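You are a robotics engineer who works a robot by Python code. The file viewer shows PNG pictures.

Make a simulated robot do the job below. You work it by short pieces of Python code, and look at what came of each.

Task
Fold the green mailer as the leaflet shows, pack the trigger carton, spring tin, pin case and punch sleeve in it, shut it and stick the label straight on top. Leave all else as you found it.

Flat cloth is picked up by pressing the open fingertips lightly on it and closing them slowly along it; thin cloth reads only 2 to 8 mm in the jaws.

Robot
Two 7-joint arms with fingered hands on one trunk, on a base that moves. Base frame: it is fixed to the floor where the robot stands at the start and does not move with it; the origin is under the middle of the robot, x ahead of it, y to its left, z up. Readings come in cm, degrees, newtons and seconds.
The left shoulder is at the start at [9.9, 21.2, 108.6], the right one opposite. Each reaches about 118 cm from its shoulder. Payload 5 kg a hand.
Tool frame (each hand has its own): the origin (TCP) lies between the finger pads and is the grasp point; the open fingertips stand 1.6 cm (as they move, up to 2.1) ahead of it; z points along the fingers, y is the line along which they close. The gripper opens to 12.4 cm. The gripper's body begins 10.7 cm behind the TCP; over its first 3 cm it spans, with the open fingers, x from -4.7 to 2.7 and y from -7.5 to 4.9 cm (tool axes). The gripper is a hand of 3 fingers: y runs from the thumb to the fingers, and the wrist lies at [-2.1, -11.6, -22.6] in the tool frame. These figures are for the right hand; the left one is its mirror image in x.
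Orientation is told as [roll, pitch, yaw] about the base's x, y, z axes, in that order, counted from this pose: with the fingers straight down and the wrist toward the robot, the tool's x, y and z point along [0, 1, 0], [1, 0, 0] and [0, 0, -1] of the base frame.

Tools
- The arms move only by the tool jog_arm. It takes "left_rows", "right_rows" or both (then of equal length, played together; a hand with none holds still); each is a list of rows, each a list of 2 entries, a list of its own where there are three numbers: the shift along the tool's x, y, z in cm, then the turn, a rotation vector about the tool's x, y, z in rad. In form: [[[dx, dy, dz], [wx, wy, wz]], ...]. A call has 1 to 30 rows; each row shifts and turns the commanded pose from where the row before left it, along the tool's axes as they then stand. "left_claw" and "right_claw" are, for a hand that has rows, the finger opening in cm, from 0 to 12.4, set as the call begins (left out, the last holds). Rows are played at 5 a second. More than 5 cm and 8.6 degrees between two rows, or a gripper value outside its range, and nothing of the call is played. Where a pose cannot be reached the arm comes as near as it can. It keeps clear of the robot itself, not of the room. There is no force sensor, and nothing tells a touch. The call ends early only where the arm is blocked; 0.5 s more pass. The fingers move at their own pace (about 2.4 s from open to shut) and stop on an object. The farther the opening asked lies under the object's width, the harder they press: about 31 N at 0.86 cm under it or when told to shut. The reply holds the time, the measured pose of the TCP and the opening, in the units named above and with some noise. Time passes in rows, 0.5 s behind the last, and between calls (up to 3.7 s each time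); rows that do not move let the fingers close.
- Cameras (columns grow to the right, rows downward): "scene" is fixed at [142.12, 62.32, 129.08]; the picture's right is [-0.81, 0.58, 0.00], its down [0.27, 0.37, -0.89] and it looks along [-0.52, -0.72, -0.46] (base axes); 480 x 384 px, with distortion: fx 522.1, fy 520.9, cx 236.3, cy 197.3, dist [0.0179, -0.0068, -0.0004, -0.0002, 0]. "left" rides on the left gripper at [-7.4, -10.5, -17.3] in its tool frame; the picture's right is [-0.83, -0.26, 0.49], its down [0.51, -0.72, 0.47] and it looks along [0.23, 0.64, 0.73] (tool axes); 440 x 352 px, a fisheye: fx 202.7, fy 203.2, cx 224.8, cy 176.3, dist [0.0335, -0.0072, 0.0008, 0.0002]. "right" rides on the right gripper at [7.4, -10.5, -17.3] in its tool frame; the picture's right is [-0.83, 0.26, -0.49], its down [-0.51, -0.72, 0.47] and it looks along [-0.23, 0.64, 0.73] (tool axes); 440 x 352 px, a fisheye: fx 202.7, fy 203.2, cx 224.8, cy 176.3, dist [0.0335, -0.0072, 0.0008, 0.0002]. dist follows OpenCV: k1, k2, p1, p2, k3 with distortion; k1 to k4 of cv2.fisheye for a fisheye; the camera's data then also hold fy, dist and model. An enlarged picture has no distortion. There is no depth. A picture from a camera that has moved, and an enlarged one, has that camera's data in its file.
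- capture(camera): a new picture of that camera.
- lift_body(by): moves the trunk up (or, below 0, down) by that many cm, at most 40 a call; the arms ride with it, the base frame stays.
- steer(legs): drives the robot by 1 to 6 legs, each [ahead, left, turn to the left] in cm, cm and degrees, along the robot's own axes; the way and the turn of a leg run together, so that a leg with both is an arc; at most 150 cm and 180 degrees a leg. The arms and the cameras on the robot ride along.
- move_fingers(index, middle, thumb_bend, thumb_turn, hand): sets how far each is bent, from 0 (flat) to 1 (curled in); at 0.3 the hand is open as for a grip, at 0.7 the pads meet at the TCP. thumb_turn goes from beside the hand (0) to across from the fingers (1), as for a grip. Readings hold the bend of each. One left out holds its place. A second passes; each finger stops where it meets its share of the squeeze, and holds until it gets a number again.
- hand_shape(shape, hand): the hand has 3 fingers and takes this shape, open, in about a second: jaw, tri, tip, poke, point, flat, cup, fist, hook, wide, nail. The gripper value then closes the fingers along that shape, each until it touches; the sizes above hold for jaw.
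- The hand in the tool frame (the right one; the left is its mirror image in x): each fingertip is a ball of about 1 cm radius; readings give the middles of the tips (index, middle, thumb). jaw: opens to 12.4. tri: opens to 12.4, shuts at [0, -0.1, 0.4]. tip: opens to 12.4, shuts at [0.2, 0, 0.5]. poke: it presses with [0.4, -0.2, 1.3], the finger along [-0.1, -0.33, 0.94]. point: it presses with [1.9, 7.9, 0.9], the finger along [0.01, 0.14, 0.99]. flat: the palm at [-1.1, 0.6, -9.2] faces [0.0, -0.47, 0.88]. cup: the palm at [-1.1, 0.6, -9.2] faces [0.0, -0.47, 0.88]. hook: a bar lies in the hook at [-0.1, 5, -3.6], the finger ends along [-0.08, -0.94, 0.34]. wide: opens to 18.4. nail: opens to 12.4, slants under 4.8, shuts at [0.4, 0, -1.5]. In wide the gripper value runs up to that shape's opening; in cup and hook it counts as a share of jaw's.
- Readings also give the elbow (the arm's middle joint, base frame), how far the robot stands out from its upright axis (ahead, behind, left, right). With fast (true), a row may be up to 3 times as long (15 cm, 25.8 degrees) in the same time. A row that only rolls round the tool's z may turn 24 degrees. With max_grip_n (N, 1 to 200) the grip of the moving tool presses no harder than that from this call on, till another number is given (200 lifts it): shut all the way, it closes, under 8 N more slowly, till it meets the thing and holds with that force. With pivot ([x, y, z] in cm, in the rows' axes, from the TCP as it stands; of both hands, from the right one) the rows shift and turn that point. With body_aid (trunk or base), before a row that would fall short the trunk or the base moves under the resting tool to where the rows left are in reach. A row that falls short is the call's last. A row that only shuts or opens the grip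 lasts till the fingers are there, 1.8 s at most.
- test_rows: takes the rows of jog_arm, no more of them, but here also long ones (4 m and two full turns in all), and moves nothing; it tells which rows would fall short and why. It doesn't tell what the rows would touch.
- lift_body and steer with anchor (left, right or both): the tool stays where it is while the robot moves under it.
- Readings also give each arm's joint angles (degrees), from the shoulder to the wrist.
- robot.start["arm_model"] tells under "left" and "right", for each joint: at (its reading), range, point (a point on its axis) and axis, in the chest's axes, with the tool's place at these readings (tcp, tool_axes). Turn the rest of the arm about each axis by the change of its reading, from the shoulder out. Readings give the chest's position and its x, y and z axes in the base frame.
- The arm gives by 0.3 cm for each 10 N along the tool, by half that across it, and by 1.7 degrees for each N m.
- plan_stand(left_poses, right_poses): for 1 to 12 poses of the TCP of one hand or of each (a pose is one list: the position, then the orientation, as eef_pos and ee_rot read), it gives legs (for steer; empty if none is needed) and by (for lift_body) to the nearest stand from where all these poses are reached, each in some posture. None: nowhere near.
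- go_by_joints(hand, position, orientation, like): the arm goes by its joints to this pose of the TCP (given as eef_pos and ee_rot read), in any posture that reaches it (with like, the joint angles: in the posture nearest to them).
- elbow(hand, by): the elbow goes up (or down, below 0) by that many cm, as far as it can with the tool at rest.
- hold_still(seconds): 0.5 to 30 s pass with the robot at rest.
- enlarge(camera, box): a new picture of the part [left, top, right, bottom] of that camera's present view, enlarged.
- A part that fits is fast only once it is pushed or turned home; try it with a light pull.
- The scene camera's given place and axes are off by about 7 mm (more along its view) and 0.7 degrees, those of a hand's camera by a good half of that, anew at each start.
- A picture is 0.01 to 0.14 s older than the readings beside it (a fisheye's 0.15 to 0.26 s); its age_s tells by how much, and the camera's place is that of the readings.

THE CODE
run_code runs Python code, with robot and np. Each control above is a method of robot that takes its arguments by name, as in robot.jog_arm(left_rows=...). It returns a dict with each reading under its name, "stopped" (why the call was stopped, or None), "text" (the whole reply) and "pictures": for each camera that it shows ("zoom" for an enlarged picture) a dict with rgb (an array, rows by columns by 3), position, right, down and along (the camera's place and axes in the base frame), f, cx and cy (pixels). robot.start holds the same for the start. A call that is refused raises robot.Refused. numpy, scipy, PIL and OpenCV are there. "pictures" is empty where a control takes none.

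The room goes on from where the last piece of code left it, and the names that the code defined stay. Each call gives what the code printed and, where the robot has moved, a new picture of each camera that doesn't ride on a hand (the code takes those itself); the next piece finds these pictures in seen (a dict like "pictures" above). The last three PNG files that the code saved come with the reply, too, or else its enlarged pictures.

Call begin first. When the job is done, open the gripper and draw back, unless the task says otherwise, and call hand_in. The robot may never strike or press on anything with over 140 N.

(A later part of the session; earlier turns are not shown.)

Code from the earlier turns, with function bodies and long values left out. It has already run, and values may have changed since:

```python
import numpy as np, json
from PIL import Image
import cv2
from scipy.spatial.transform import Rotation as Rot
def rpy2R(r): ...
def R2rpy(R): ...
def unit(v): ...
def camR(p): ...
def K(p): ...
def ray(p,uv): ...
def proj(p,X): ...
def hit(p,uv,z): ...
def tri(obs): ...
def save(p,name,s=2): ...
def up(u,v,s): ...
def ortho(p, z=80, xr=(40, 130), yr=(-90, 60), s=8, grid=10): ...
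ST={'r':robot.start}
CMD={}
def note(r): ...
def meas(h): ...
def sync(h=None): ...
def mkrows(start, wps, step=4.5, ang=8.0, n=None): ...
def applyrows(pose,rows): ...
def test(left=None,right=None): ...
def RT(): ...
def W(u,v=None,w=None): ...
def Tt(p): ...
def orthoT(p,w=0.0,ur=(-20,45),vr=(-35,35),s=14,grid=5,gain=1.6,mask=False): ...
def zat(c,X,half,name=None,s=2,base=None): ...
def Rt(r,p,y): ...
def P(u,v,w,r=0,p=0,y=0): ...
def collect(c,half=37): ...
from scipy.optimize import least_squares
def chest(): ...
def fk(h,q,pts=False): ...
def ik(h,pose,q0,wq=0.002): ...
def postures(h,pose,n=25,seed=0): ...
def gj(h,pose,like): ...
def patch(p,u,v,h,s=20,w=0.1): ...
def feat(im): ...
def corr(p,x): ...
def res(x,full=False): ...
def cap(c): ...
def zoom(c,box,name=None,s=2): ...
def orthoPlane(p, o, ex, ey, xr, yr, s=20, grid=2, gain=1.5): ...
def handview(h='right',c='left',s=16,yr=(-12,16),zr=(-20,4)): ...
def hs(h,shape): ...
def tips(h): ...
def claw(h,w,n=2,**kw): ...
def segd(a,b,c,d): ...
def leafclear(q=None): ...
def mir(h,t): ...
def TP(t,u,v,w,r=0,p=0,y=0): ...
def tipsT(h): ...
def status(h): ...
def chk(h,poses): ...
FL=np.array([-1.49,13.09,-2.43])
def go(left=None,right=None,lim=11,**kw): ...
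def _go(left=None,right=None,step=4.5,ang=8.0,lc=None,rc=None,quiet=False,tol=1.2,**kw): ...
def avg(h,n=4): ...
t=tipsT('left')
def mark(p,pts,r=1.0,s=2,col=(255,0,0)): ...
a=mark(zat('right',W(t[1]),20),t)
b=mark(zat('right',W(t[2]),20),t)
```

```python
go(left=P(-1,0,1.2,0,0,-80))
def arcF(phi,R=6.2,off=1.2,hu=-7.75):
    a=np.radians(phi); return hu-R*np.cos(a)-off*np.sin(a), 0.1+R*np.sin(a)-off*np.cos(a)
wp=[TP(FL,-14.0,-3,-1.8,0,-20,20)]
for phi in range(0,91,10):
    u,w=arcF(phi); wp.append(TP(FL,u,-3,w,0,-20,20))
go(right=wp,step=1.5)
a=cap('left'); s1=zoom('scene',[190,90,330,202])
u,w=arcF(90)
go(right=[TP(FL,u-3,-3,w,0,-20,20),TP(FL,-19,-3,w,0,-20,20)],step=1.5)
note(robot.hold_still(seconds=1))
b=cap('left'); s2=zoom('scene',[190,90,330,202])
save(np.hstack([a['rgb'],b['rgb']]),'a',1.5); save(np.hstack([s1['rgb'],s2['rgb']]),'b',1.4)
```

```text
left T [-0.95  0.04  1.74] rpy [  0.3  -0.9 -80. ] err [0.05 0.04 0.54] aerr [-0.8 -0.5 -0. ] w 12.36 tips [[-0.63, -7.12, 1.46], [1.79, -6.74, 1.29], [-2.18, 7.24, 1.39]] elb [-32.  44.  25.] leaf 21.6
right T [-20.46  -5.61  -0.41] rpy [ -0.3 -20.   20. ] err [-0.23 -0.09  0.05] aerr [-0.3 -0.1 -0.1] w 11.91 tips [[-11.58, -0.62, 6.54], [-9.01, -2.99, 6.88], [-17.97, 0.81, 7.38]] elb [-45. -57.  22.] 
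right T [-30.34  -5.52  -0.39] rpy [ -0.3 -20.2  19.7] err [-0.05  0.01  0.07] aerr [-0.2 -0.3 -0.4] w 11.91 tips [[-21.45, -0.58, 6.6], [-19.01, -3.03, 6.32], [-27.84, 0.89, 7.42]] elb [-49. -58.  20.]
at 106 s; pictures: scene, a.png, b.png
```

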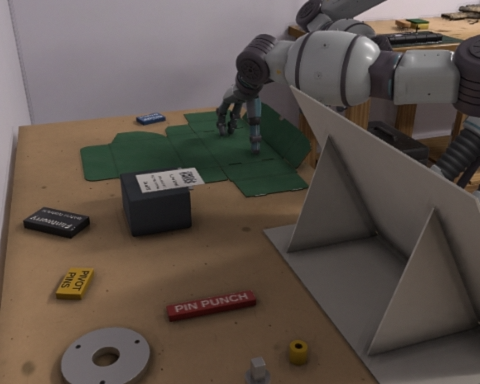

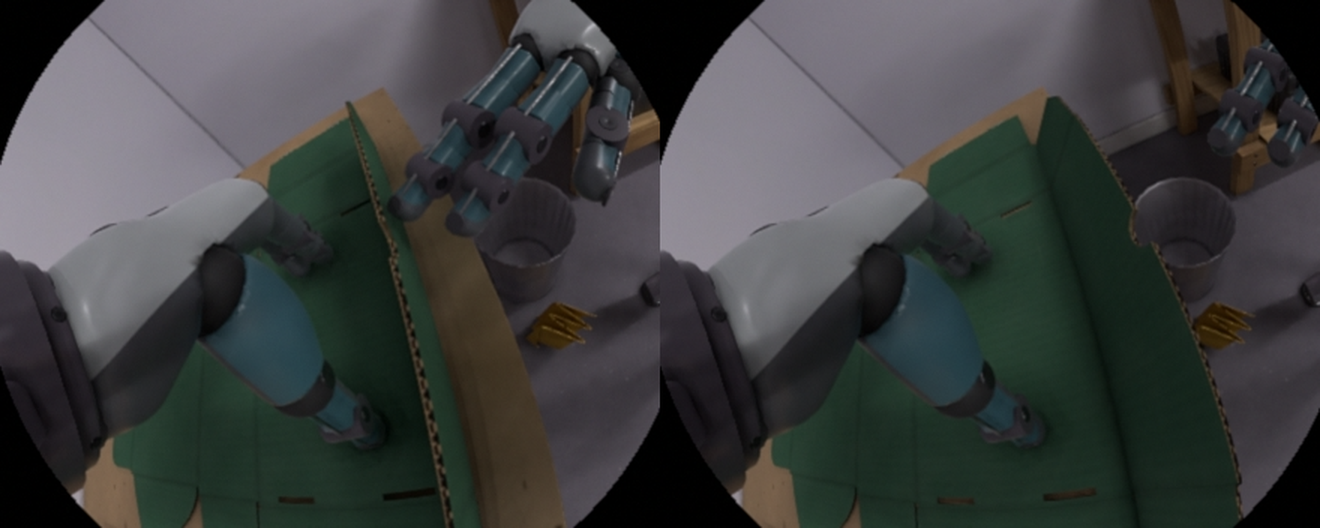

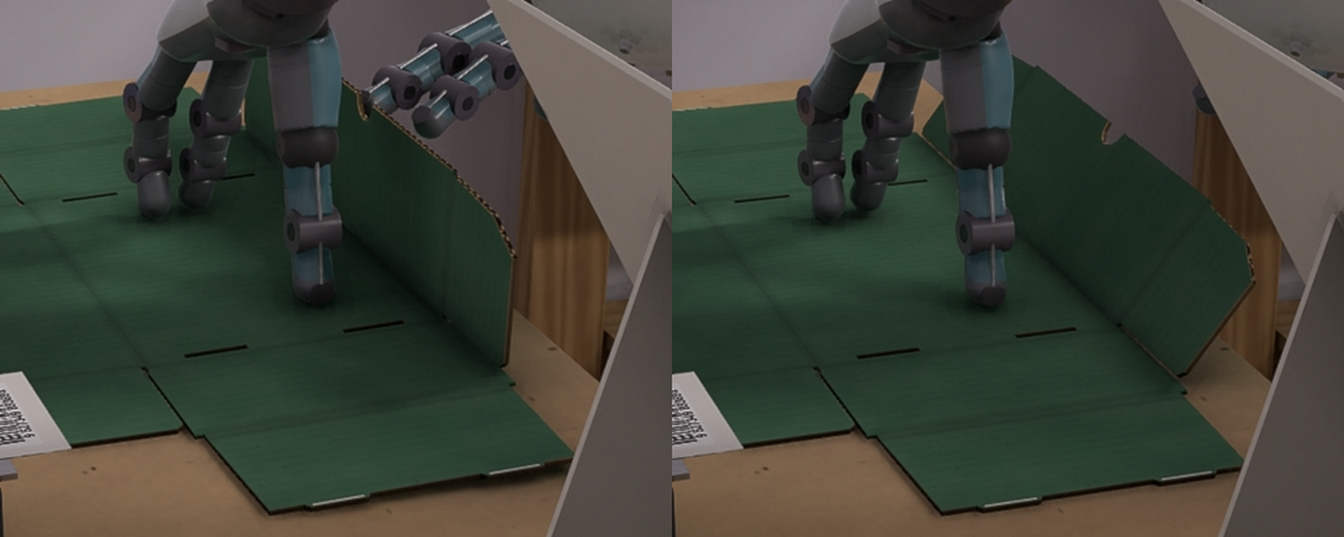

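```python
def Hm(R=np.eye(3),t=(0,0,0)):
    M=np.eye(4); M[:3,:3]=R; M[:3,3]=t; return M
def rot(ax,a): return Rot.from_rotvec(np.array(ax,float)*np.radians(a)).as_matrix()
def child(M,o,dirn,a):
    # child frame: x away from the hinge, z inner normal
    R=rot([0,0,1],dirn)@rot([0,-1,0],a); return M@Hm(R,[o[0],o[1],0])
BOX=dict(u=0,v=0,yaw=0,F=0,B=0,eFL=0,eFR=0,eBL=0,eBR=0,L=0,R=0,L1=0,L2=0,R1=0,R2=0,lid=0,dL=0,dR=0,T=0)
def rect(l,h): return [(0,-h),(l,-h),(l,h),(0,h)]
def model(b=None,**kw):
    b=dict(b or BOX); b.update(kw); out={}
    M=Hm(rot([0,0,1],b['yaw']),[b['u'],b['v'],0.18]); out['base']=(M,[(-7.75,-12),(7.75,-12),(7.75,12),(-7.75,12)])
    for i,(a,c) in enumerate([(1,1),(1,-1),(-1,1),(-1,-1)]):
        out['slot%d'%i]=(M,[(a*2.5,c*11.22),(a*5.7,c*11.22),(a*5.7,c*11.73),(a*2.5,c*11.73)])
    F=child(M,(-7.75,0),180,b['F']); out['F']=(F,rect(7.8,11.8))
    B=child(M,(7.75,0),0,b['B']); out['B']=(B,rect(7.95,11.8))
    ear=[(0,0.3),(7.1,0.3),(7.37,0.6),(7.37,6.0),(4.9,7.25),(0,7.65)]
    for n,Mw,s in (('eFL',F,-1),('eFR',F,1),('eBL',B,1),('eBR',B,-1)):
        out[n]=(child(Mw,(0,s*11.78),s*90,b[n]),[(x,-s*y) for x,y in ear])
    for n,s in (('L',1),('R',-1)):
        A=child(M,(0,s*12),s*90,b[n]); out[n]=(A,rect(8.04,7.9))
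        A1=child(A,(8.04,0),0,b[n+'1']); out[n+'1']=(A1,rect(0.64,7.5))
        A2=child(A1,(0.64,0),0,b[n+'2']); out[n+'2']=(A2,[(0,-7.5),(7.54,-7.25),(7.54,-5.6),(7.84,-5.4),(7.84,-2.8),(7.54,-2.6),(7.54,2.6),(7.84,2.8),(7.84,5.4),(7.54,5.6),(7.54,7.25),(0,7.5)])
    Ld=child(B,(7.95,0),0,b['lid']); out['lid']=(Ld,rect(15.25,11.06))
    du=[(0,0.2),(1.7,0.65),(3.4,1.9),(5.2,4.0),(6.85,6.6),(6.85,12.2),(0,14.5)]
    for n,s in (('dL',1),('dR',-1)): out[n]=(child(Ld,(0,s*11.06),s*90,b[n]),[(x,-s*y) for x,y in du])
    out['T']=(child(Ld,(15.25,0),0,b['T']),[(0,-10.52),(5.4,-10.52),(6.8,-9.95),(7.35,-8.5),(7.35,8.5),(6.8,9.95),(5.4,10.52),(0,10.52)])
    return out
def pp(n,x,y,z=0,b=None,**kw): return (model(b,**kw)[n][0]@[x,y,z,1])[:3]
def poly(m,n): M,pl=m[n]; return np.array([(M@[x,y,0,1])[:3] for x,y in pl])
def overlay(p,s=2,names=None,b=None,gain=1.3,col=(255,60,60),**kw):
    im=np.array(Image.fromarray(p['rgb']).resize((int(p['rgb'].shape[1]*s),int(p['rgb'].shape[0]*s)),Image.LANCZOS))
    im=np.clip(im*gain,0,255).astype(np.uint8); m=model(b,**kw); ov=im.copy()
    for n in (names or m):
        Q=poly(m,n); t=np.linspace(0,1,8,endpoint=False)[:,None]
        D=np.vstack([Q[i]+t*(Q[(i+1)%len(Q)]-Q[i]) for i in range(len(Q))])
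        uv=(proj(p,W(D))+.5)*s-.5
        if np.abs(uv).max()<8000: cv2.polylines(ov,[np.round(uv*8).astype(np.int32)],True,col,1,cv2.LINE_AA,3)
    return cv2.addWeighted(ov,0.7,im,0.3,0)
def fit(obs,keys,apply=True):
    # obs: (picture, (col,row) as shown, scale, panel, (x,y))
    def f(x):
        kw=dict(zip(keys,x)); return np.concatenate([proj(p,W(pp(n,*xy,**kw)))-np.array(up(*uv,s)) for p,uv,s,n,xy in obs])
    r=least_squares(f,[BOX[k] for k in keys]); print(dict(zip(keys,r.x.round(2))),r.fun.round(1))
    if apply: BOX.update(dict(zip(keys,map(float,r.x))))
BOX['F']=58
save(np.hstack([overlay(s1,1.4,F=91),overlay(s2,1.4)]),'a',1)
save(overlay(b),'b',1)
```

```text
at 106 s; pictures: a.png, b.png
```

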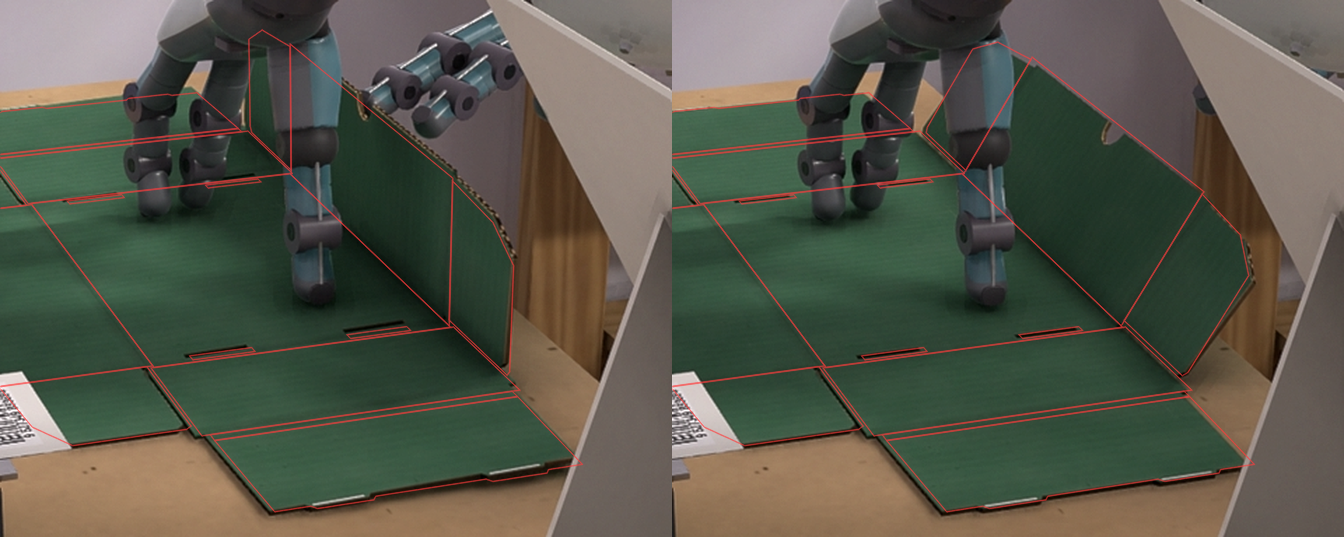

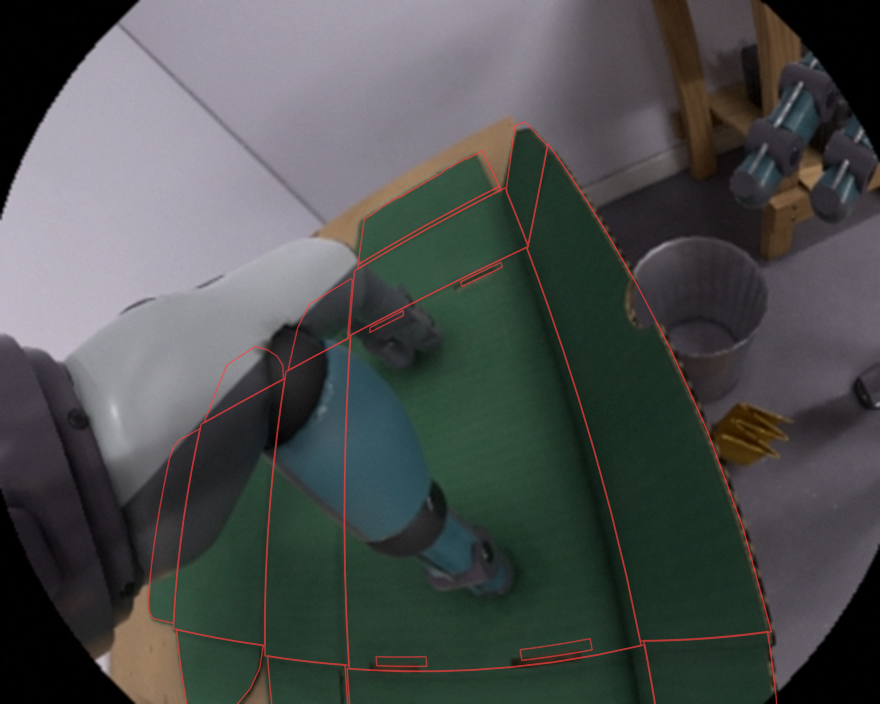

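```python
go(right=[TP(FL,-19,-6,14,0,-15,20),P(-14,-26,16,0,0,30)])
hs('right','jaw')
go(right=P(8,-34,12,0,0,45))
b=cap('right'); z1=zat('right',W(17,-26,1),37,'a',base=b); z2=zat('scene',W(17,-26,1),25,'b')
save(b,'c')
```

```text
Traceback (most recent call last):
  File "code31", line 2, in <module>
    go(right=[TP(FL,-19,-6,14,0,-15,20),P(-14,-26,16,0,0,30)])
    ~~^^^^^^^^^^^^^^^^^^^^^^^^^^^^^^^^^^^^^^^^^^^^^^^^^^^^^^^^
  File "code23", line 16, in go
    return _go(left=left,right=right,**kw)
  File "code24", line 17, in _go
    if not t['text'].startswith('every row is in reach'): raise Exception('TEST: '+t['text'])
                                                          ^^^^^^^^^^^^^^^^^^^^^^^^^^^^^^^^^^^
Exception: TEST: right hand would fall short: row 1, 2, 3 (row 1: joint 4 at its end (1 is at the shoulder); short by 3.1 cm and 2.0 degrees; another posture of the arm reaches the last pose; with body_aid the robot looks for a place from which the rows are in reach)
right fingertips at the last pose, as now bent (base frame): [[59.5, -53.8, 99.3], [61.3, -56.6, 98.6], [53.8, -51.3, 102.0]]
at 108 s; pictures: scene
```

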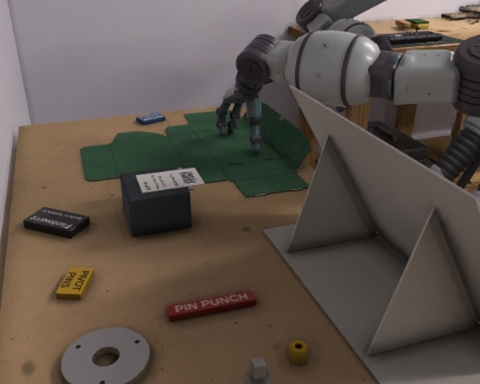

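```python
go(right=[TP(FL,-17,-22,7,0,-15,35),P(-12,-34,14,0,0,45)])
hs('right','jaw')
go(right=P(8,-36,12,0,0,45))
b=cap('right'); z1=zat('right',W(17,-26,1),37,'a',base=b); z2=zat('scene',W(17,-26,1),25,'b')
save(b,'c')
```

```text
Traceback (most recent call last):
  File "code32", line 2, in <module>
    go(right=[TP(FL,-17,-22,7,0,-15,35),P(-12,-34,14,0,0,45)])
    ~~^^^^^^^^^^^^^^^^^^^^^^^^^^^^^^^^^^^^^^^^^^^^^^^^^^^^^^^^
  File "code23", line 16, in go
    return _go(left=left,right=right,**kw)
  File "code24", line 17, in _go
    if not t['text'].startswith('every row is in reach'): raise Exception('TEST: '+t['text'])
                                                          ^^^^^^^^^^^^^^^^^^^^^^^^^^^^^^^^^^^
Exception: TEST: right hand would fall short: row 1, 2 (row 1: joint 4 at its end (1 is at the shoulder); short by 3.4 cm and 2.0 degrees; another posture of the arm reaches the last pose; with body_aid the robot looks for a place from which the rows are in reach)
right fingertips at the last pose, as now bent (base frame): [[57.5, -59.2, 97.3], [60.0, -61.5, 96.6], [51.4, -58.3, 100.0]]
at 110 s; pictures: scene
```

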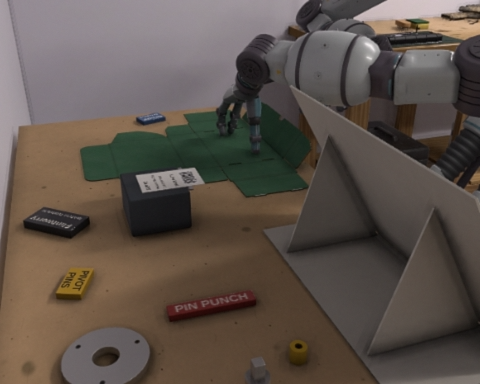

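```python
print(ST['r']['right_joint angles'])
for wp in ([TP(FL,-15,-6,6,0,-20,35),TP(FL,-15,-22,7,0,-20,50),P(-12,-36,12,0,0,45)],
           [TP(FL,-15,-3,9,0,-20,20),TP(FL,-12,-12,12,0,-20,30),P(-12,-36,12,0,0,45)]):
    chk('right',wp)
    print(robot.test_rows(right_rows=mkrows(CMD['right'],wp))['text'][:200])
```

```text
[70.4, 54.1, -91.6, 143.8, -14.6, -73.7, 80.0]
right e 0.0 [ 79.  67. -92. 137.  -4. -41.  72.] margin 7.0 elb [-53. -64.  29.] 
right e 0.0 [ 100.   86. -108.  123.  -58.    7.  122.] margin 21.0 elb [-64. -69.  40.] 
right e 0.0 [ 119.   78. -102.  112.  -85.   44.  165.] margin 7.0 elb [-56. -67.  43.] 
every row is in reach
right fingertips at the last pose, as now bent (base frame): [[56.9, -61.1, 95.3], [59.4, -63.4, 94.6], [50.8, -60.2, 98.0]]
right e 0.0 [ 75.  54. -89. 142.  -6. -72.  78.] margin 2.0 elb [-47. -58.  22.] 
right e 0.0 [ 83.  74. -87. 139.   7. -41.  69.] margin 5.0 elb [-56. -66.  34.] 
right e 0.0 [ 91.  78. -70. 112.  91. -50. -14.] margin 32.0 elb [-57. -67.  38.] 
every row is in reach
right fingertips at the last pose, as now bent (base frame): [[56.9, -61.1, 95.3], [59.4, -63.3, 94.6], [50.8, -60.2, 98.0]]
at 112 s; pictures: scene
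```

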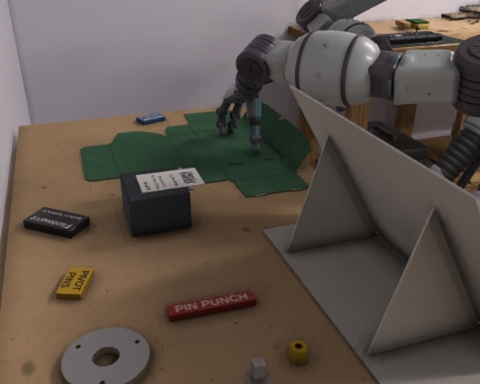

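```python
go(right=[TP(FL,-15,-3,9,0,-20,20),TP(FL,-12,-12,12,0,-20,30),P(-12,-36,12,0,0,45)])
hs('right','jaw')
go(right=P(8,-36,12,0,0,45)); print(ST['r']['right_joint angles'])
b=cap('right'); z1=zat('right',W(17,-26,1),37,'a',base=b); z2=zat('scene',W(17,-26,1),25,'b')
save(b,'c')
```

```text
right T [-12.17 -36.21  12.33] rpy [ 0.3 -0.2 45. ] err [-0.17 -0.21  0.33] aerr [ 0.4  0.1 -0. ] w 11.91 tips [[-4.96, -26.7, 15.48], [-1.84, -28.01, 14.69], [-10.91, -27.69, 18.18]] elb [-57. -68.  41.] 
right T [  7.93 -36.13  12.24] rpy [ 0.1 -0.1 44.9] err [-0.07 -0.13  0.24] aerr [ 0.1 -0.  -0.1] w 11.74 tips [[12.46, -30.37, 11.78], [14.15, -32.13, 11.75], [2.85, -41.14, 12.03]] elb [-41. -59.  39.] 
[109.5, 56.6, -87.5, 78.6, 103.7, -51.2, -29.4]
at 122 s; pictures: scene, a.png, b.png, c.png
```

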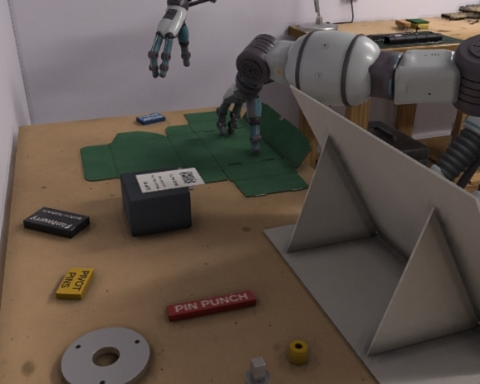

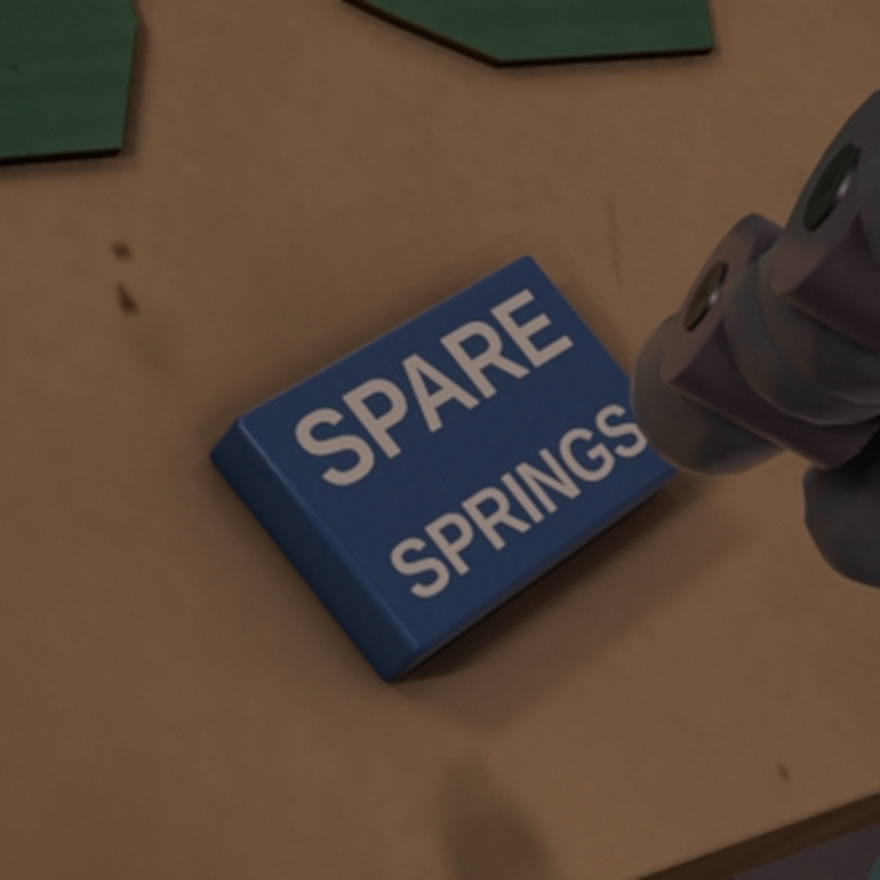

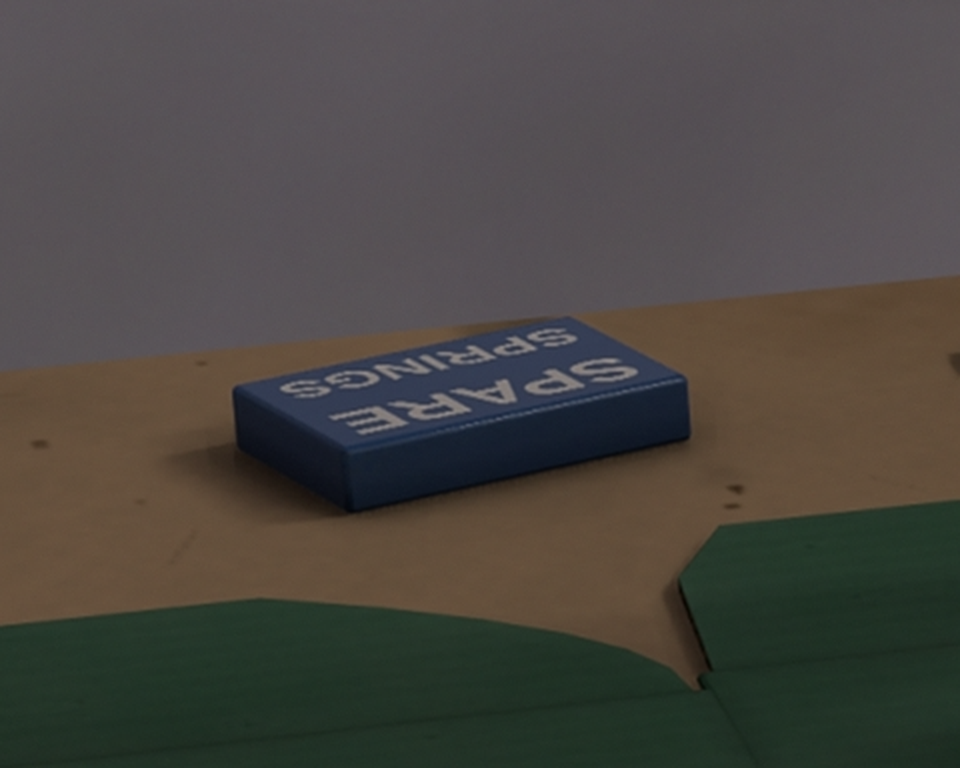

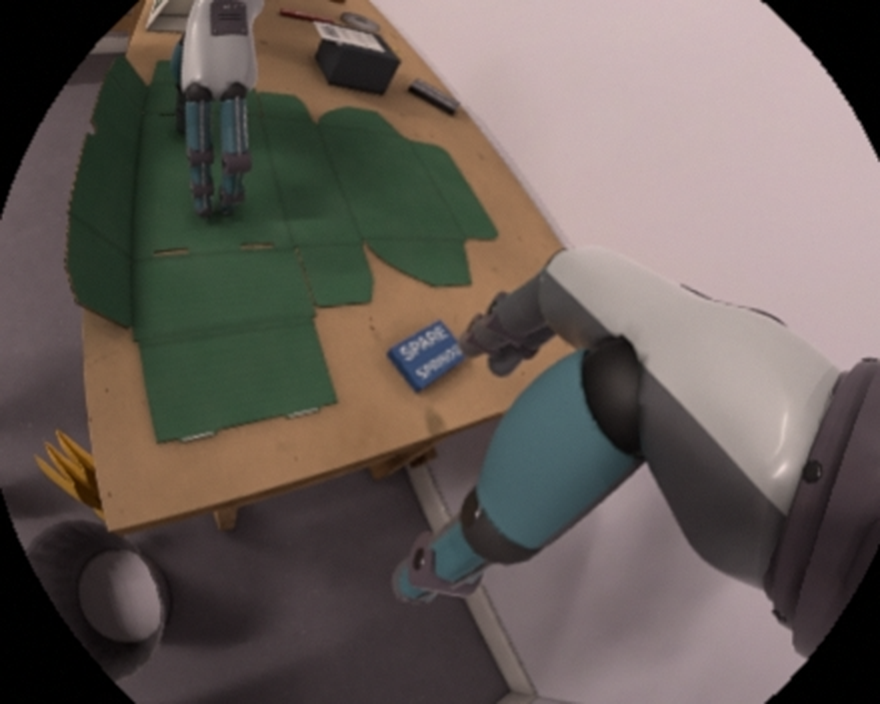

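```python
def T2(*o):
    X,e=tri([(p,up(*uv,s)) for p,uv,s in o]); print(Tt(X),e); return Tt(X)
def H1(p,uv,s,w): return Tt(hit(p,up(*uv,s),80+w))
A=T2((z1,(240,416),2),(z2,(686,375),2)); B=T2((z1,(528,255),2),(z2,(348,450),2)); C=T2((z1,(419,650),2),(z2,(568,316),2))
print(H1(z1,(210,458),2,0),H1(z1,(390,684),2,0))
h=1.5
A,B,C=[H1(z1,uv,2,h) for uv in [(240,416),(528,255),(419,650)]]
print(A,B,C,(B+C)/2,np.linalg.norm(B-A),np.linalg.norm(C-A),np.degrees(np.arctan2(*(B-A)[1::-1])),np.degrees(np.arctan2(*(A-C)[1::-1])))
```

```text
[ 13.46 -24.98   1.13] [0.02, 0.02]
[ 20.17 -22.84   1.11] [0.01, 0.01]
[ 14.86 -29.28   1.08] [0.05, 0.05]
[ 13.37 -25.07   0.  ] [ 14.8  -29.34   0.  ]
[ 13.21 -25.13   1.5 ] [ 19.82 -23.03   1.5 ] [ 14.51 -29.38   1.5 ] [ 17.17 -26.21   1.5 ] 6.934893582179217 4.449968671412752 17.583241878622825 106.99406717827965
at 122 s; pictures: none, as the robot has not moved
```

```python
JAW={}
for w in (10,8.5,7,6,5,4,3,2,1):
    claw('right',w,4); JAW[w]=np.array(ST['r']['right_fingertips']); tips('right')
chk('right',[P(17.5,-26,8,0,0,18),P(17.5,-26,2,0,0,18),P(17.5,-26,2,0,0,107.7),P(14,16,4,0,0,45),P(14,16,4,0,-20,45)])
```

```text
right jaw 9.93 [0.38, 0.38, 0.38, 0.98] [[0.85, 6.03, 0.53], [-1.45, 5.95, 0.47], [-0.03, -6.08, 0.39]]
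right jaw 8.31 [0.43, 0.43, 0.44, 0.99] [[0.9, 5.18, 0.57], [-1.53, 5.2, 0.48], [-0.03, -5.36, 0.3]]
right jaw 6.91 [0.47, 0.47, 0.49, 1.0] [[0.84, 4.47, 0.56], [-1.51, 4.54, 0.52], [-0.08, -4.62, 0.33]]
right jaw 5.8 [0.51, 0.51, 0.52, 1.0] [[0.81, 4.0, 0.49], [-1.47, 4.07, 0.52], [-0.03, -4.07, 0.43]]
right jaw 5.07 [0.54, 0.54, 0.54, 1.0] [[0.82, 3.48, 0.49], [-1.43, 3.55, 0.47], [0.02, -3.6, 0.38]]
right jaw 4.06 [0.57, 0.57, 0.57, 1.0] [[0.91, 2.92, 0.41], [-1.49, 3.01, 0.49], [-0.07, -3.05, 0.37]]
right jaw 3.09 [0.6, 0.61, 0.61, 1.0] [[0.87, 2.48, 0.47], [-1.5, 2.51, 0.38], [-0.03, -2.62, 0.44]]
right jaw 2.11 [0.64, 0.64, 0.64, 1.0] [[0.9, 1.92, 0.52], [-1.47, 1.98, 0.4], [-0.05, -1.95, 0.33]]
right jaw 0.98 [0.67, 0.67, 0.67, 1.0] [[0.91, 1.51, 0.47], [-1.5, 1.53, 0.44], [-0.03, -1.62, 0.4]]
right e 0.0 [109.  42. -91.  72.  76. -45.  17.] margin 56.0 elb [-32. -50.  37.] 
right e 0.0 [105.  41. -92.  69.  74. -41.  17.] margin 55.0 elb [-32. -49.  35.] 
right e 2.8 [ 105.   13.  -70.    9.  105.  -92. -115.] margin 7.0 elb [-23. -29.  34.] 
right e 0.0 [ 91.   5. -60.  59.  54. -60.  -1.] margin 28.0 elb [-26. -22.  23.] 
right e 0.0 [ 81.  12. -55.  72.  47. -42.   0.] margin 35.0 elb [-31. -28.  17.]
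at 140 s; pictures: scene
```

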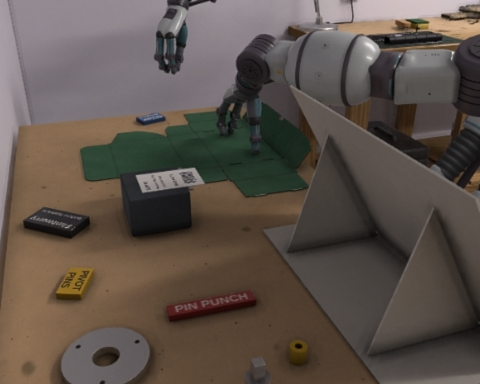

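```python
def PG(u,v,w,y,h='right',p=0): return TP(mir(h,[-0.25,0,0]),u,v,w,0,p,y)
go(right=PG(17.5,-26.06,7,17.7),rc=9.2)
claw('right',9.2,5)
go(right=PG(17.5,-26.06,2.6,17.7),step=2)
go(right=PG(17.5,-26.06,1.55,17.7),step=0.5)
save(mark(zat('scene',W(17,-26,2),30),tipsT('right')),'a',1)
```

```text
right T [ 17.12 -26.29   7.27] rpy [-0.2 -0.1 17.5] err [-0.3  -0.47  0.27] aerr [-0.2 -0.2 -0.2] w 8.1 tips [[21.72, -23.9, 6.76], [22.36, -26.16, 6.78], [12.2, -27.83, 6.83]] elb [-32. -50.  39.] 
right T [ 17.38 -26.09   2.88] rpy [-0.2  0.1 17.5] err [-0.04 -0.27  0.28] aerr [-0.2  0.  -0.2] w 9.34 tips [[22.45, -23.49, 2.34], [23.18, -25.95, 2.4], [11.89, -27.82, 2.46]] elb [-32. -50.  36.] 
right T [ 17.3  -26.05   1.76] rpy [-0.2  0.  17.5] err [-0.13 -0.22  0.21] aerr [-0.2 -0.1 -0.2] w 9.34 tips [[22.36, -23.45, 1.23], [23.09, -25.9, 1.29], [11.8, -27.78, 1.33]] elb [-32. -49.  37.]
at 148 s; pictures: scene, a.png
```

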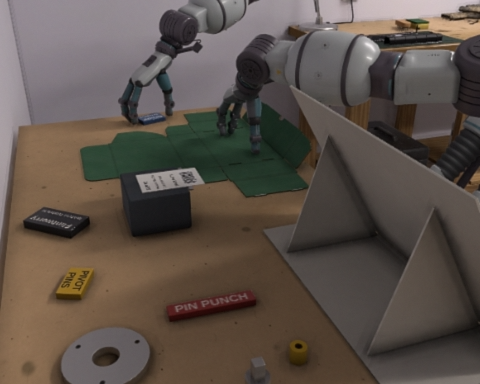

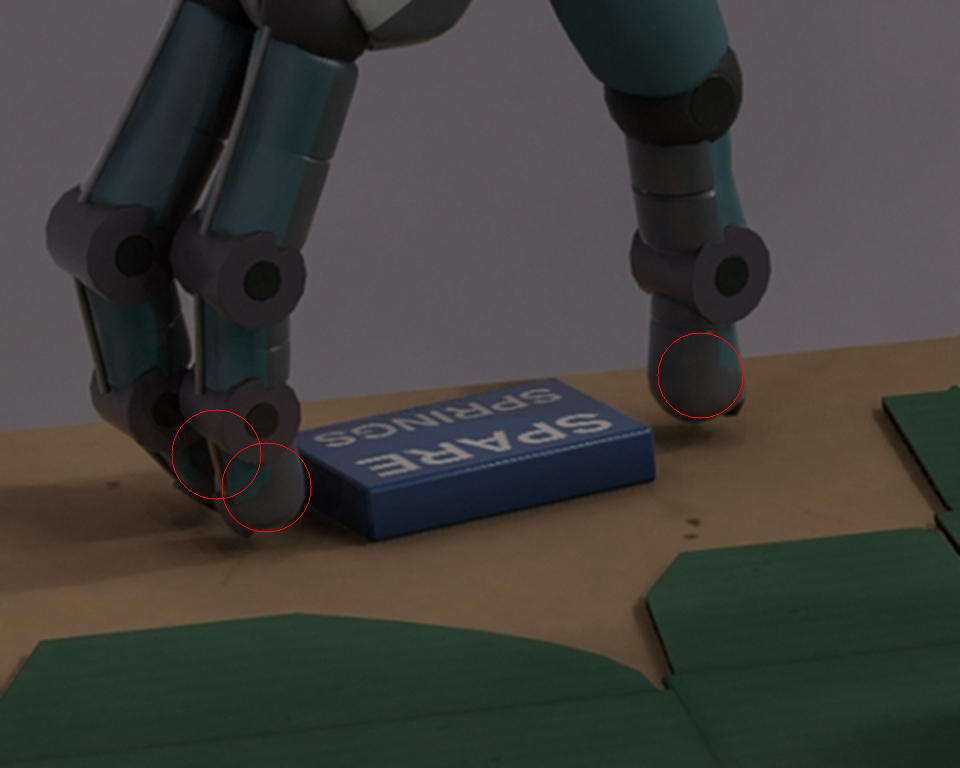

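```python
go(right=PG(17.5,-26.06,1.3,17.7),step=0.5)
claw('right',0,8,max_grip_n=10); status('right'); tips('right')
go(right=PG(17.5,-26.06,6,17.7),step=0.8); tips('right')
save(mark(zat('scene',W(17,-26,4),30),tipsT('right')),'a',1)
```

```text
right T [ 17.48 -26.12   1.59] rpy [-0.2  0.  17.5] err [ 0.05 -0.3   0.29] aerr [-0.2 -0.1 -0.2] w 9.34 tips [[22.54, -23.53, 1.06], [23.24, -25.92, 1.11], [11.98, -27.86, 1.16]] elb [-32. -50.  36.] 
right T [ 17.45 -26.12   1.55] rpy [-0.2  0.  17.5] err [ 0.02 -0.3   0.25] aerr [-0.2 -0.1 -0.2] w 6.62 tips [[21.03, -24.06, 1.02], [21.94, -26.26, 1.04], [13.02, -27.42, 1.19]] elb [-32. -50.  36.] 
right jaw 6.62 [0.5, 0.49, 0.48, 1.0] [[0.89, 4.04, 0.53], [-1.48, 4.24, 0.52], [0.09, -4.61, 0.36]]
right T [ 17.32 -26.12   6.16] rpy [-0.2  0.  17.5] err [-0.1  -0.3   0.16] aerr [-0.2 -0.1 -0.2] w 6.55 tips [[20.91, -24.06, 5.63], [21.81, -26.26, 5.65], [12.96, -27.58, 5.89]] elb [-32. -50.  38.] 
right jaw 6.55 [0.5, 0.49, 0.49, 1.0] [[0.89, 4.04, 0.53], [-1.48, 4.24, 0.52], [-0.08, -4.6, 0.27]]
at 156 s; pictures: scene, a.png
```

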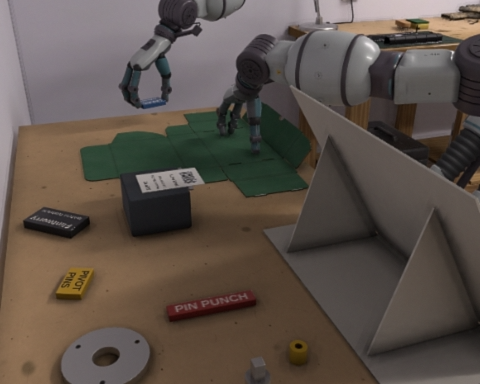

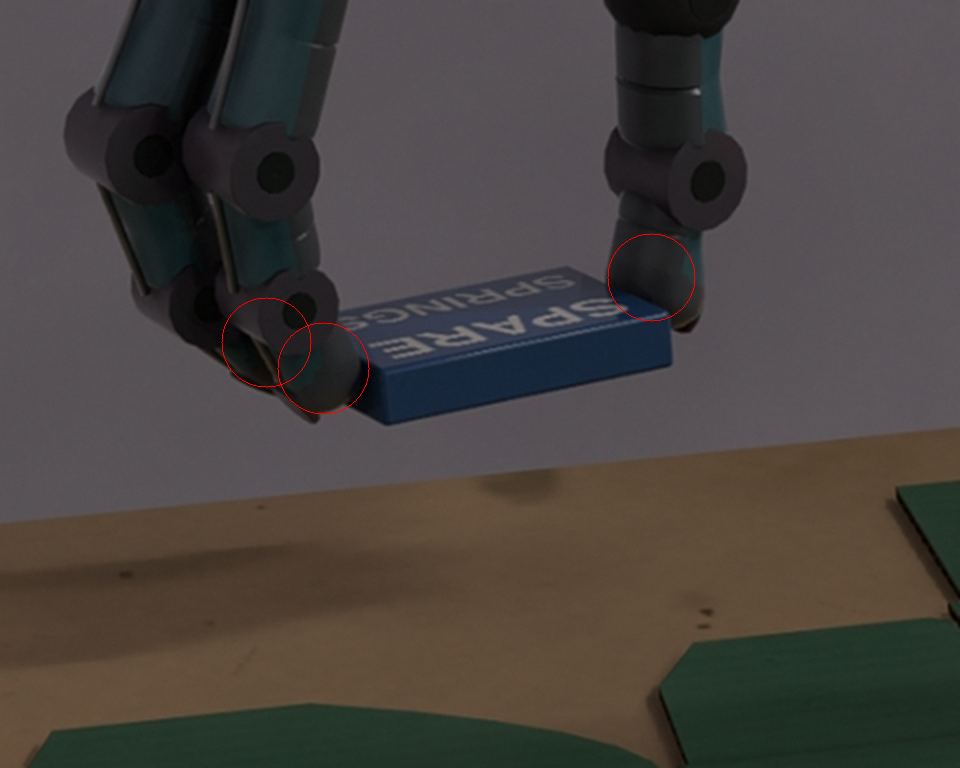

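```python
go(right=PG(21,-28,9,17.7),step=2)
go(left=P(-1,-4,1.25,0,0,-80),step=0.7)
s1=zoom('scene',[70,90,330,220]); save(overlay(s1,v=-4,u=0.15),'a',1)
```

```text
right T [ 20.86 -27.89   9.22] rpy [-0.1  0.1 17.6] err [-0.06 -0.13  0.22] aerr [-0.1  0.1 -0.1] w 6.55 tips [[24.45, -25.82, 8.68], [25.35, -28.02, 8.7], [16.5, -29.35, 8.96]] elb [-31. -48.  39.] 
left T [-0.9  -4.02  1.77] rpy [  0.2  -0.9 -79.9] err [ 0.1  -0.02  0.52] aerr [-0.9 -0.4  0.1] w 11.75 tips [[-0.57, -11.18, 1.49], [1.96, -10.96, 1.52], [-2.14, 3.02, 1.49]] elb [-31.  41.  25.] leaf 23.3
at 162 s; pictures: scene, a.png
```

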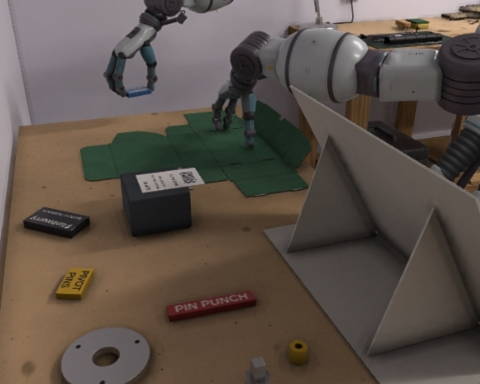

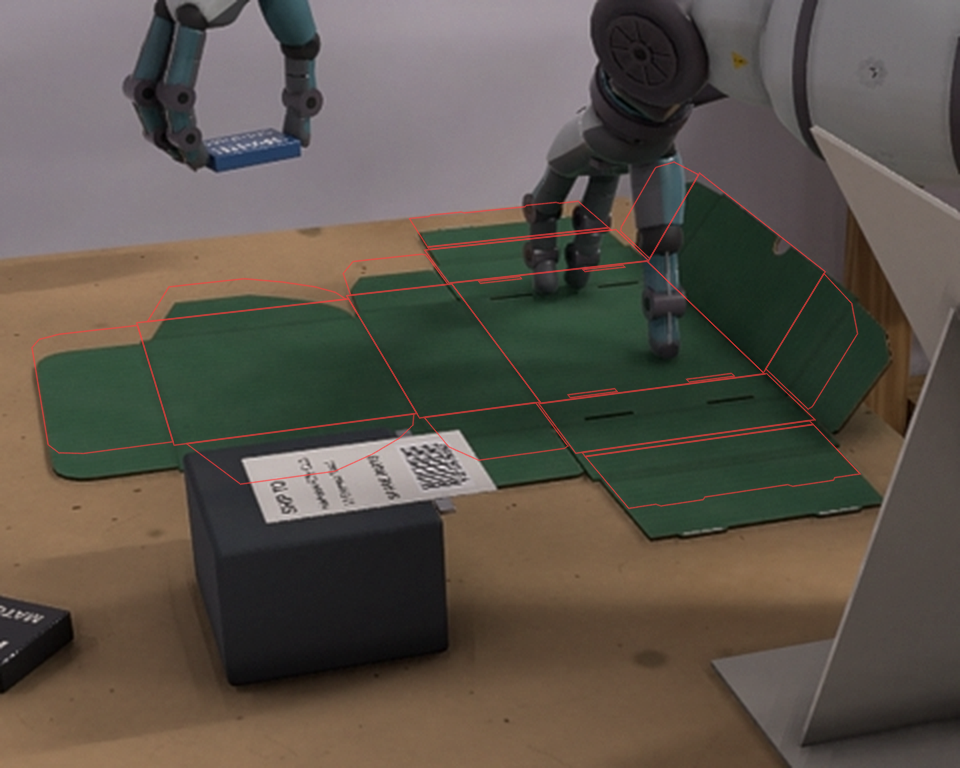

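```python
BOX['u']=0.15
go(left=P(-1,-4,4,0,0,-80),step=1.5)
go(left=[P(-3,0,13,0,0,-60),P(-12,4,16,0,-15,-10)],lc=4)
c=pp('F',5.2,-3.5,-0.1); print(c)
d=np.array([-np.cos(np.radians(58)),0,np.sin(np.radians(58))])
go(left=P(*(c+6*d),0,-32,0))
tips('left')
go(left=P(*c,0,-32,0),step=1.5)
save(overlay(zoom('scene',[190,90,330,202])),'a',1); save(overlay(cap('left')),'b',1)
```

```text
left T [-1.11 -4.01  4.16] rpy [  0.2  -0.2 -80. ] err [-0.11 -0.01  0.16] aerr [-0.2 -0.2 -0. ] w 11.75 tips [[-0.8, -11.16, 3.79], [1.65, -10.66, 3.67], [-2.34, 3.05, 3.97]] elb [-30.  42.  27.] leaf 23.7
left T [-12.04   3.96  16.39] rpy [ -0.2 -15.3 -10.3] err [-0.04 -0.04  0.39] aerr [-0.2 -0.3 -0.4] w 3.93 tips [[-9.28, 2.58, 16.67], [-8.8, 4.96, 16.74], [-14.95, 4.46, 15.32]] elb [-37.  52.  26.] leaf 35.0
[-10.44   3.5    4.54]
left T [-13.73   3.54   9.83] rpy [ -0.1 -32.2  -0.1] err [-0.11  0.04  0.2 ] aerr [-0.1 -0.2 -0.2] w 3.96 tips [[-10.98, 2.67, 10.96], [-10.96, 5.1, 11.04], [-16.25, 3.52, 7.95]] elb [-40.  50.  19.] leaf 34.8
left jaw 3.96 [0.57, 0.57, 0.56, 1.0] [[-0.86, 2.93, 0.51], [1.57, 2.99, 0.45], [-0.03, -3.13, 0.25]]
left T [-10.39   3.47   4.74] rpy [ -0.1 -32.   -0.1] err [ 0.05 -0.03  0.2 ] aerr [-0.1  0.  -0.2] w 3.96 tips [[-7.64, 2.61, 5.86], [-7.61, 5.04, 5.94], [-12.91, 3.45, 2.87]] elb [-40.  49.  18.] leaf 33.4
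at 171 s; pictures: scene, a.png, b.png
```

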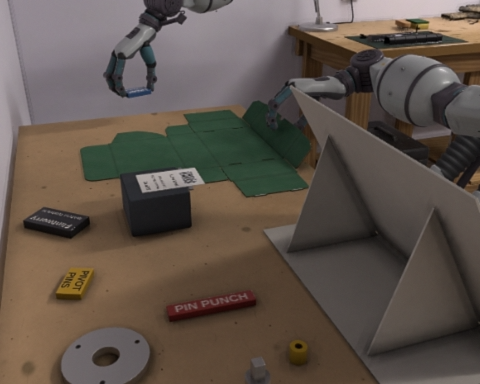

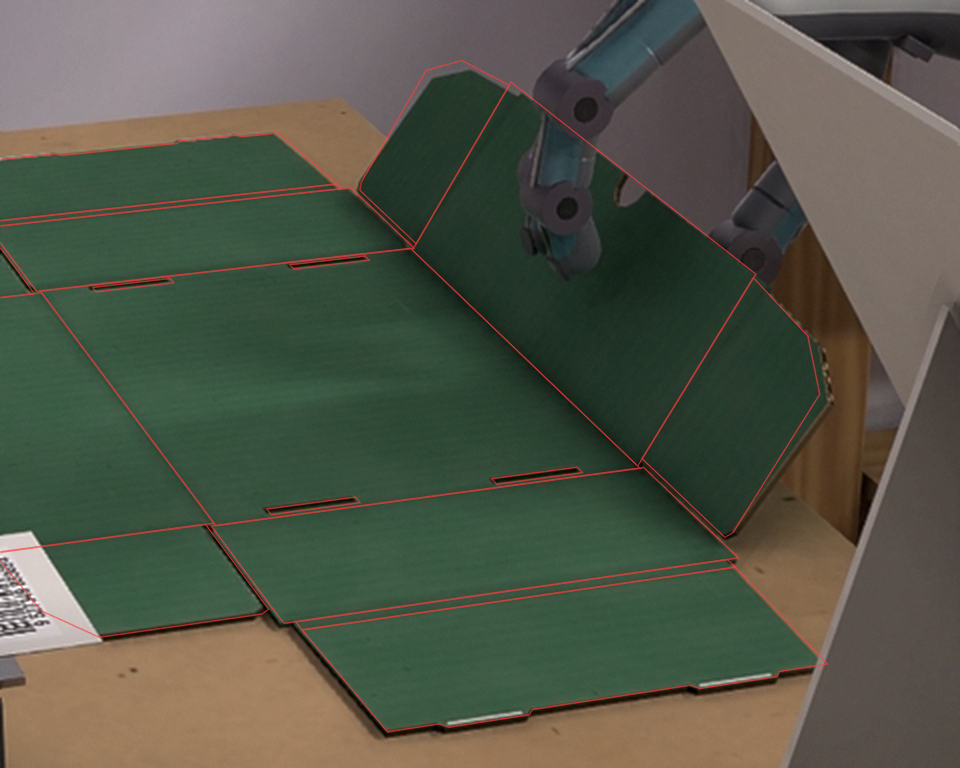

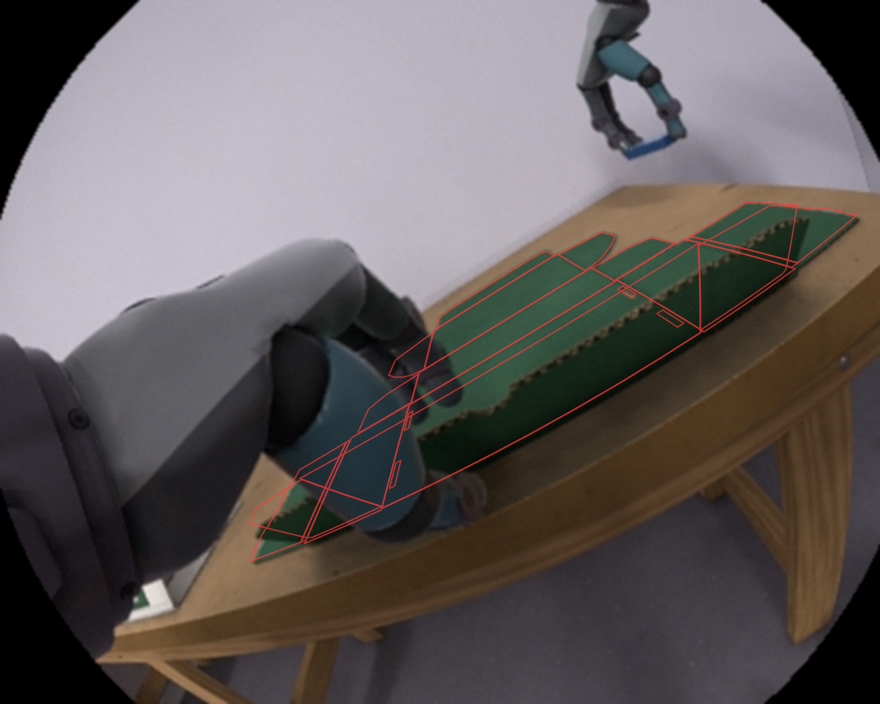

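```python
go(left=P(*(c+[-0.25,0,-0.2]),0,-33,0),step=1.5)
claw('left',0,6,max_grip_n=15); tips('left')
go(left=P(*(c+[-0.25,-8,0.0]),0,-33,0),step=0.8)
s1=zoom('scene',[70,60,330,220]); save(overlay(s1,v=-8,F=56),'a',1)
```

```text
left T [-10.69   3.53   4.6 ] rpy [  0.3 -33.   -0.3] err [-0.    0.03  0.26] aerr [ 0.3 -0.  -0.2] w 3.96 tips [[-7.96, 2.66, 5.76], [-7.93, 5.09, 5.86], [-13.18, 3.52, 2.69]] elb [-41.  49.  18.] leaf 33.5
left jaw 0.0 [0.7, 0.71, 0.7, 1.0] [[-0.81, 0.58, 0.52], [1.53, 0.72, 0.43], [-0.03, -1.2, 0.41]]
left T [-10.72  -4.45   4.89] rpy [  0.1 -33.   -0. ] err [-0.03  0.05  0.35] aerr [ 0.1 -0.   0. ] w 0.0 tips [[-9.88, -5.29, 4.83], [-9.96, -2.97, 5.08], [-11.45, -4.55, 3.93]] elb [-37.  41.  15.] leaf 30.8
at 177 s; pictures: scene, a.png
```

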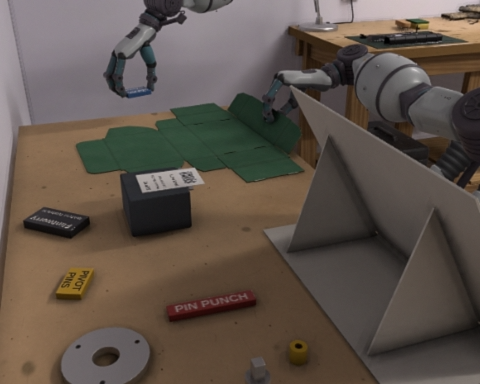

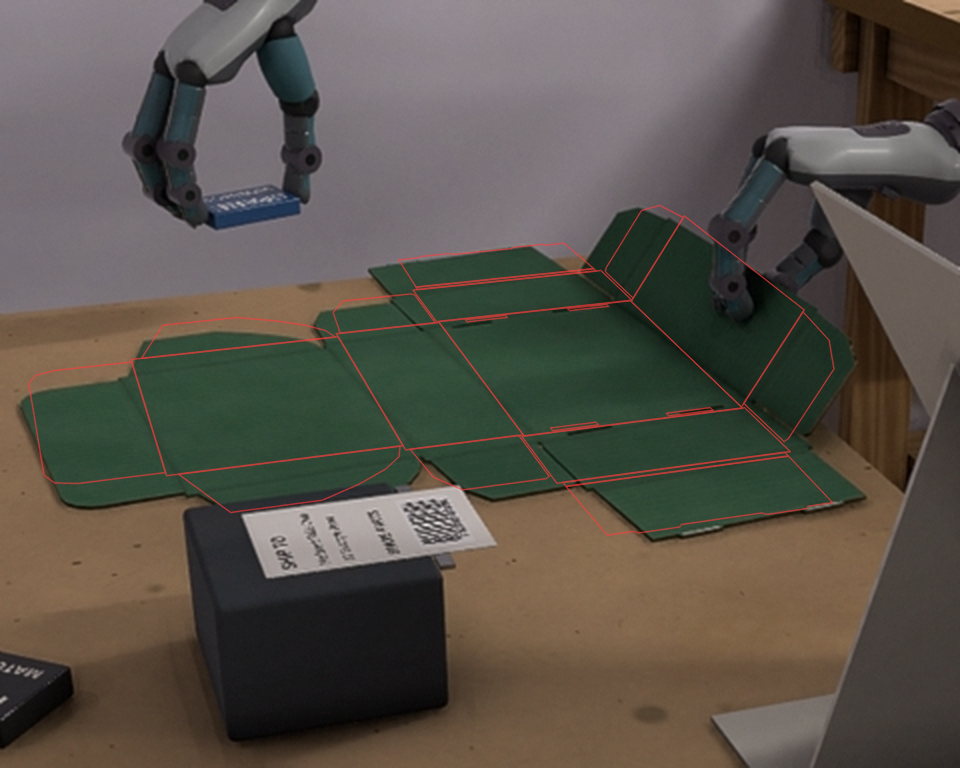

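```python
go(left=[P(*(c+[-0.25,-16.5,-0.1]),0,-33,-3),P(*(c+[-0.25,-16.5,-0.1]),0,-33,-9)],step=0.8,ang=1.5)
s1=zoom('scene',[50,60,310,220]); save(overlay(s1,v=-16.5,F=56),'a',1)
```

```text
left T [-10.66 -13.08   4.71] rpy [ -0.3 -33.3  -9.1] err [ 0.03 -0.08  0.27] aerr [-0.3 -0.3 -0.3] w 0.0 tips [[-9.89, -14.2, 4.6], [-9.66, -11.69, 4.79], [-11.48, -13.08, 3.71]] elb [-35.  37.  15.] leaf 29.1
at 180 s; pictures: scene, a.png
```

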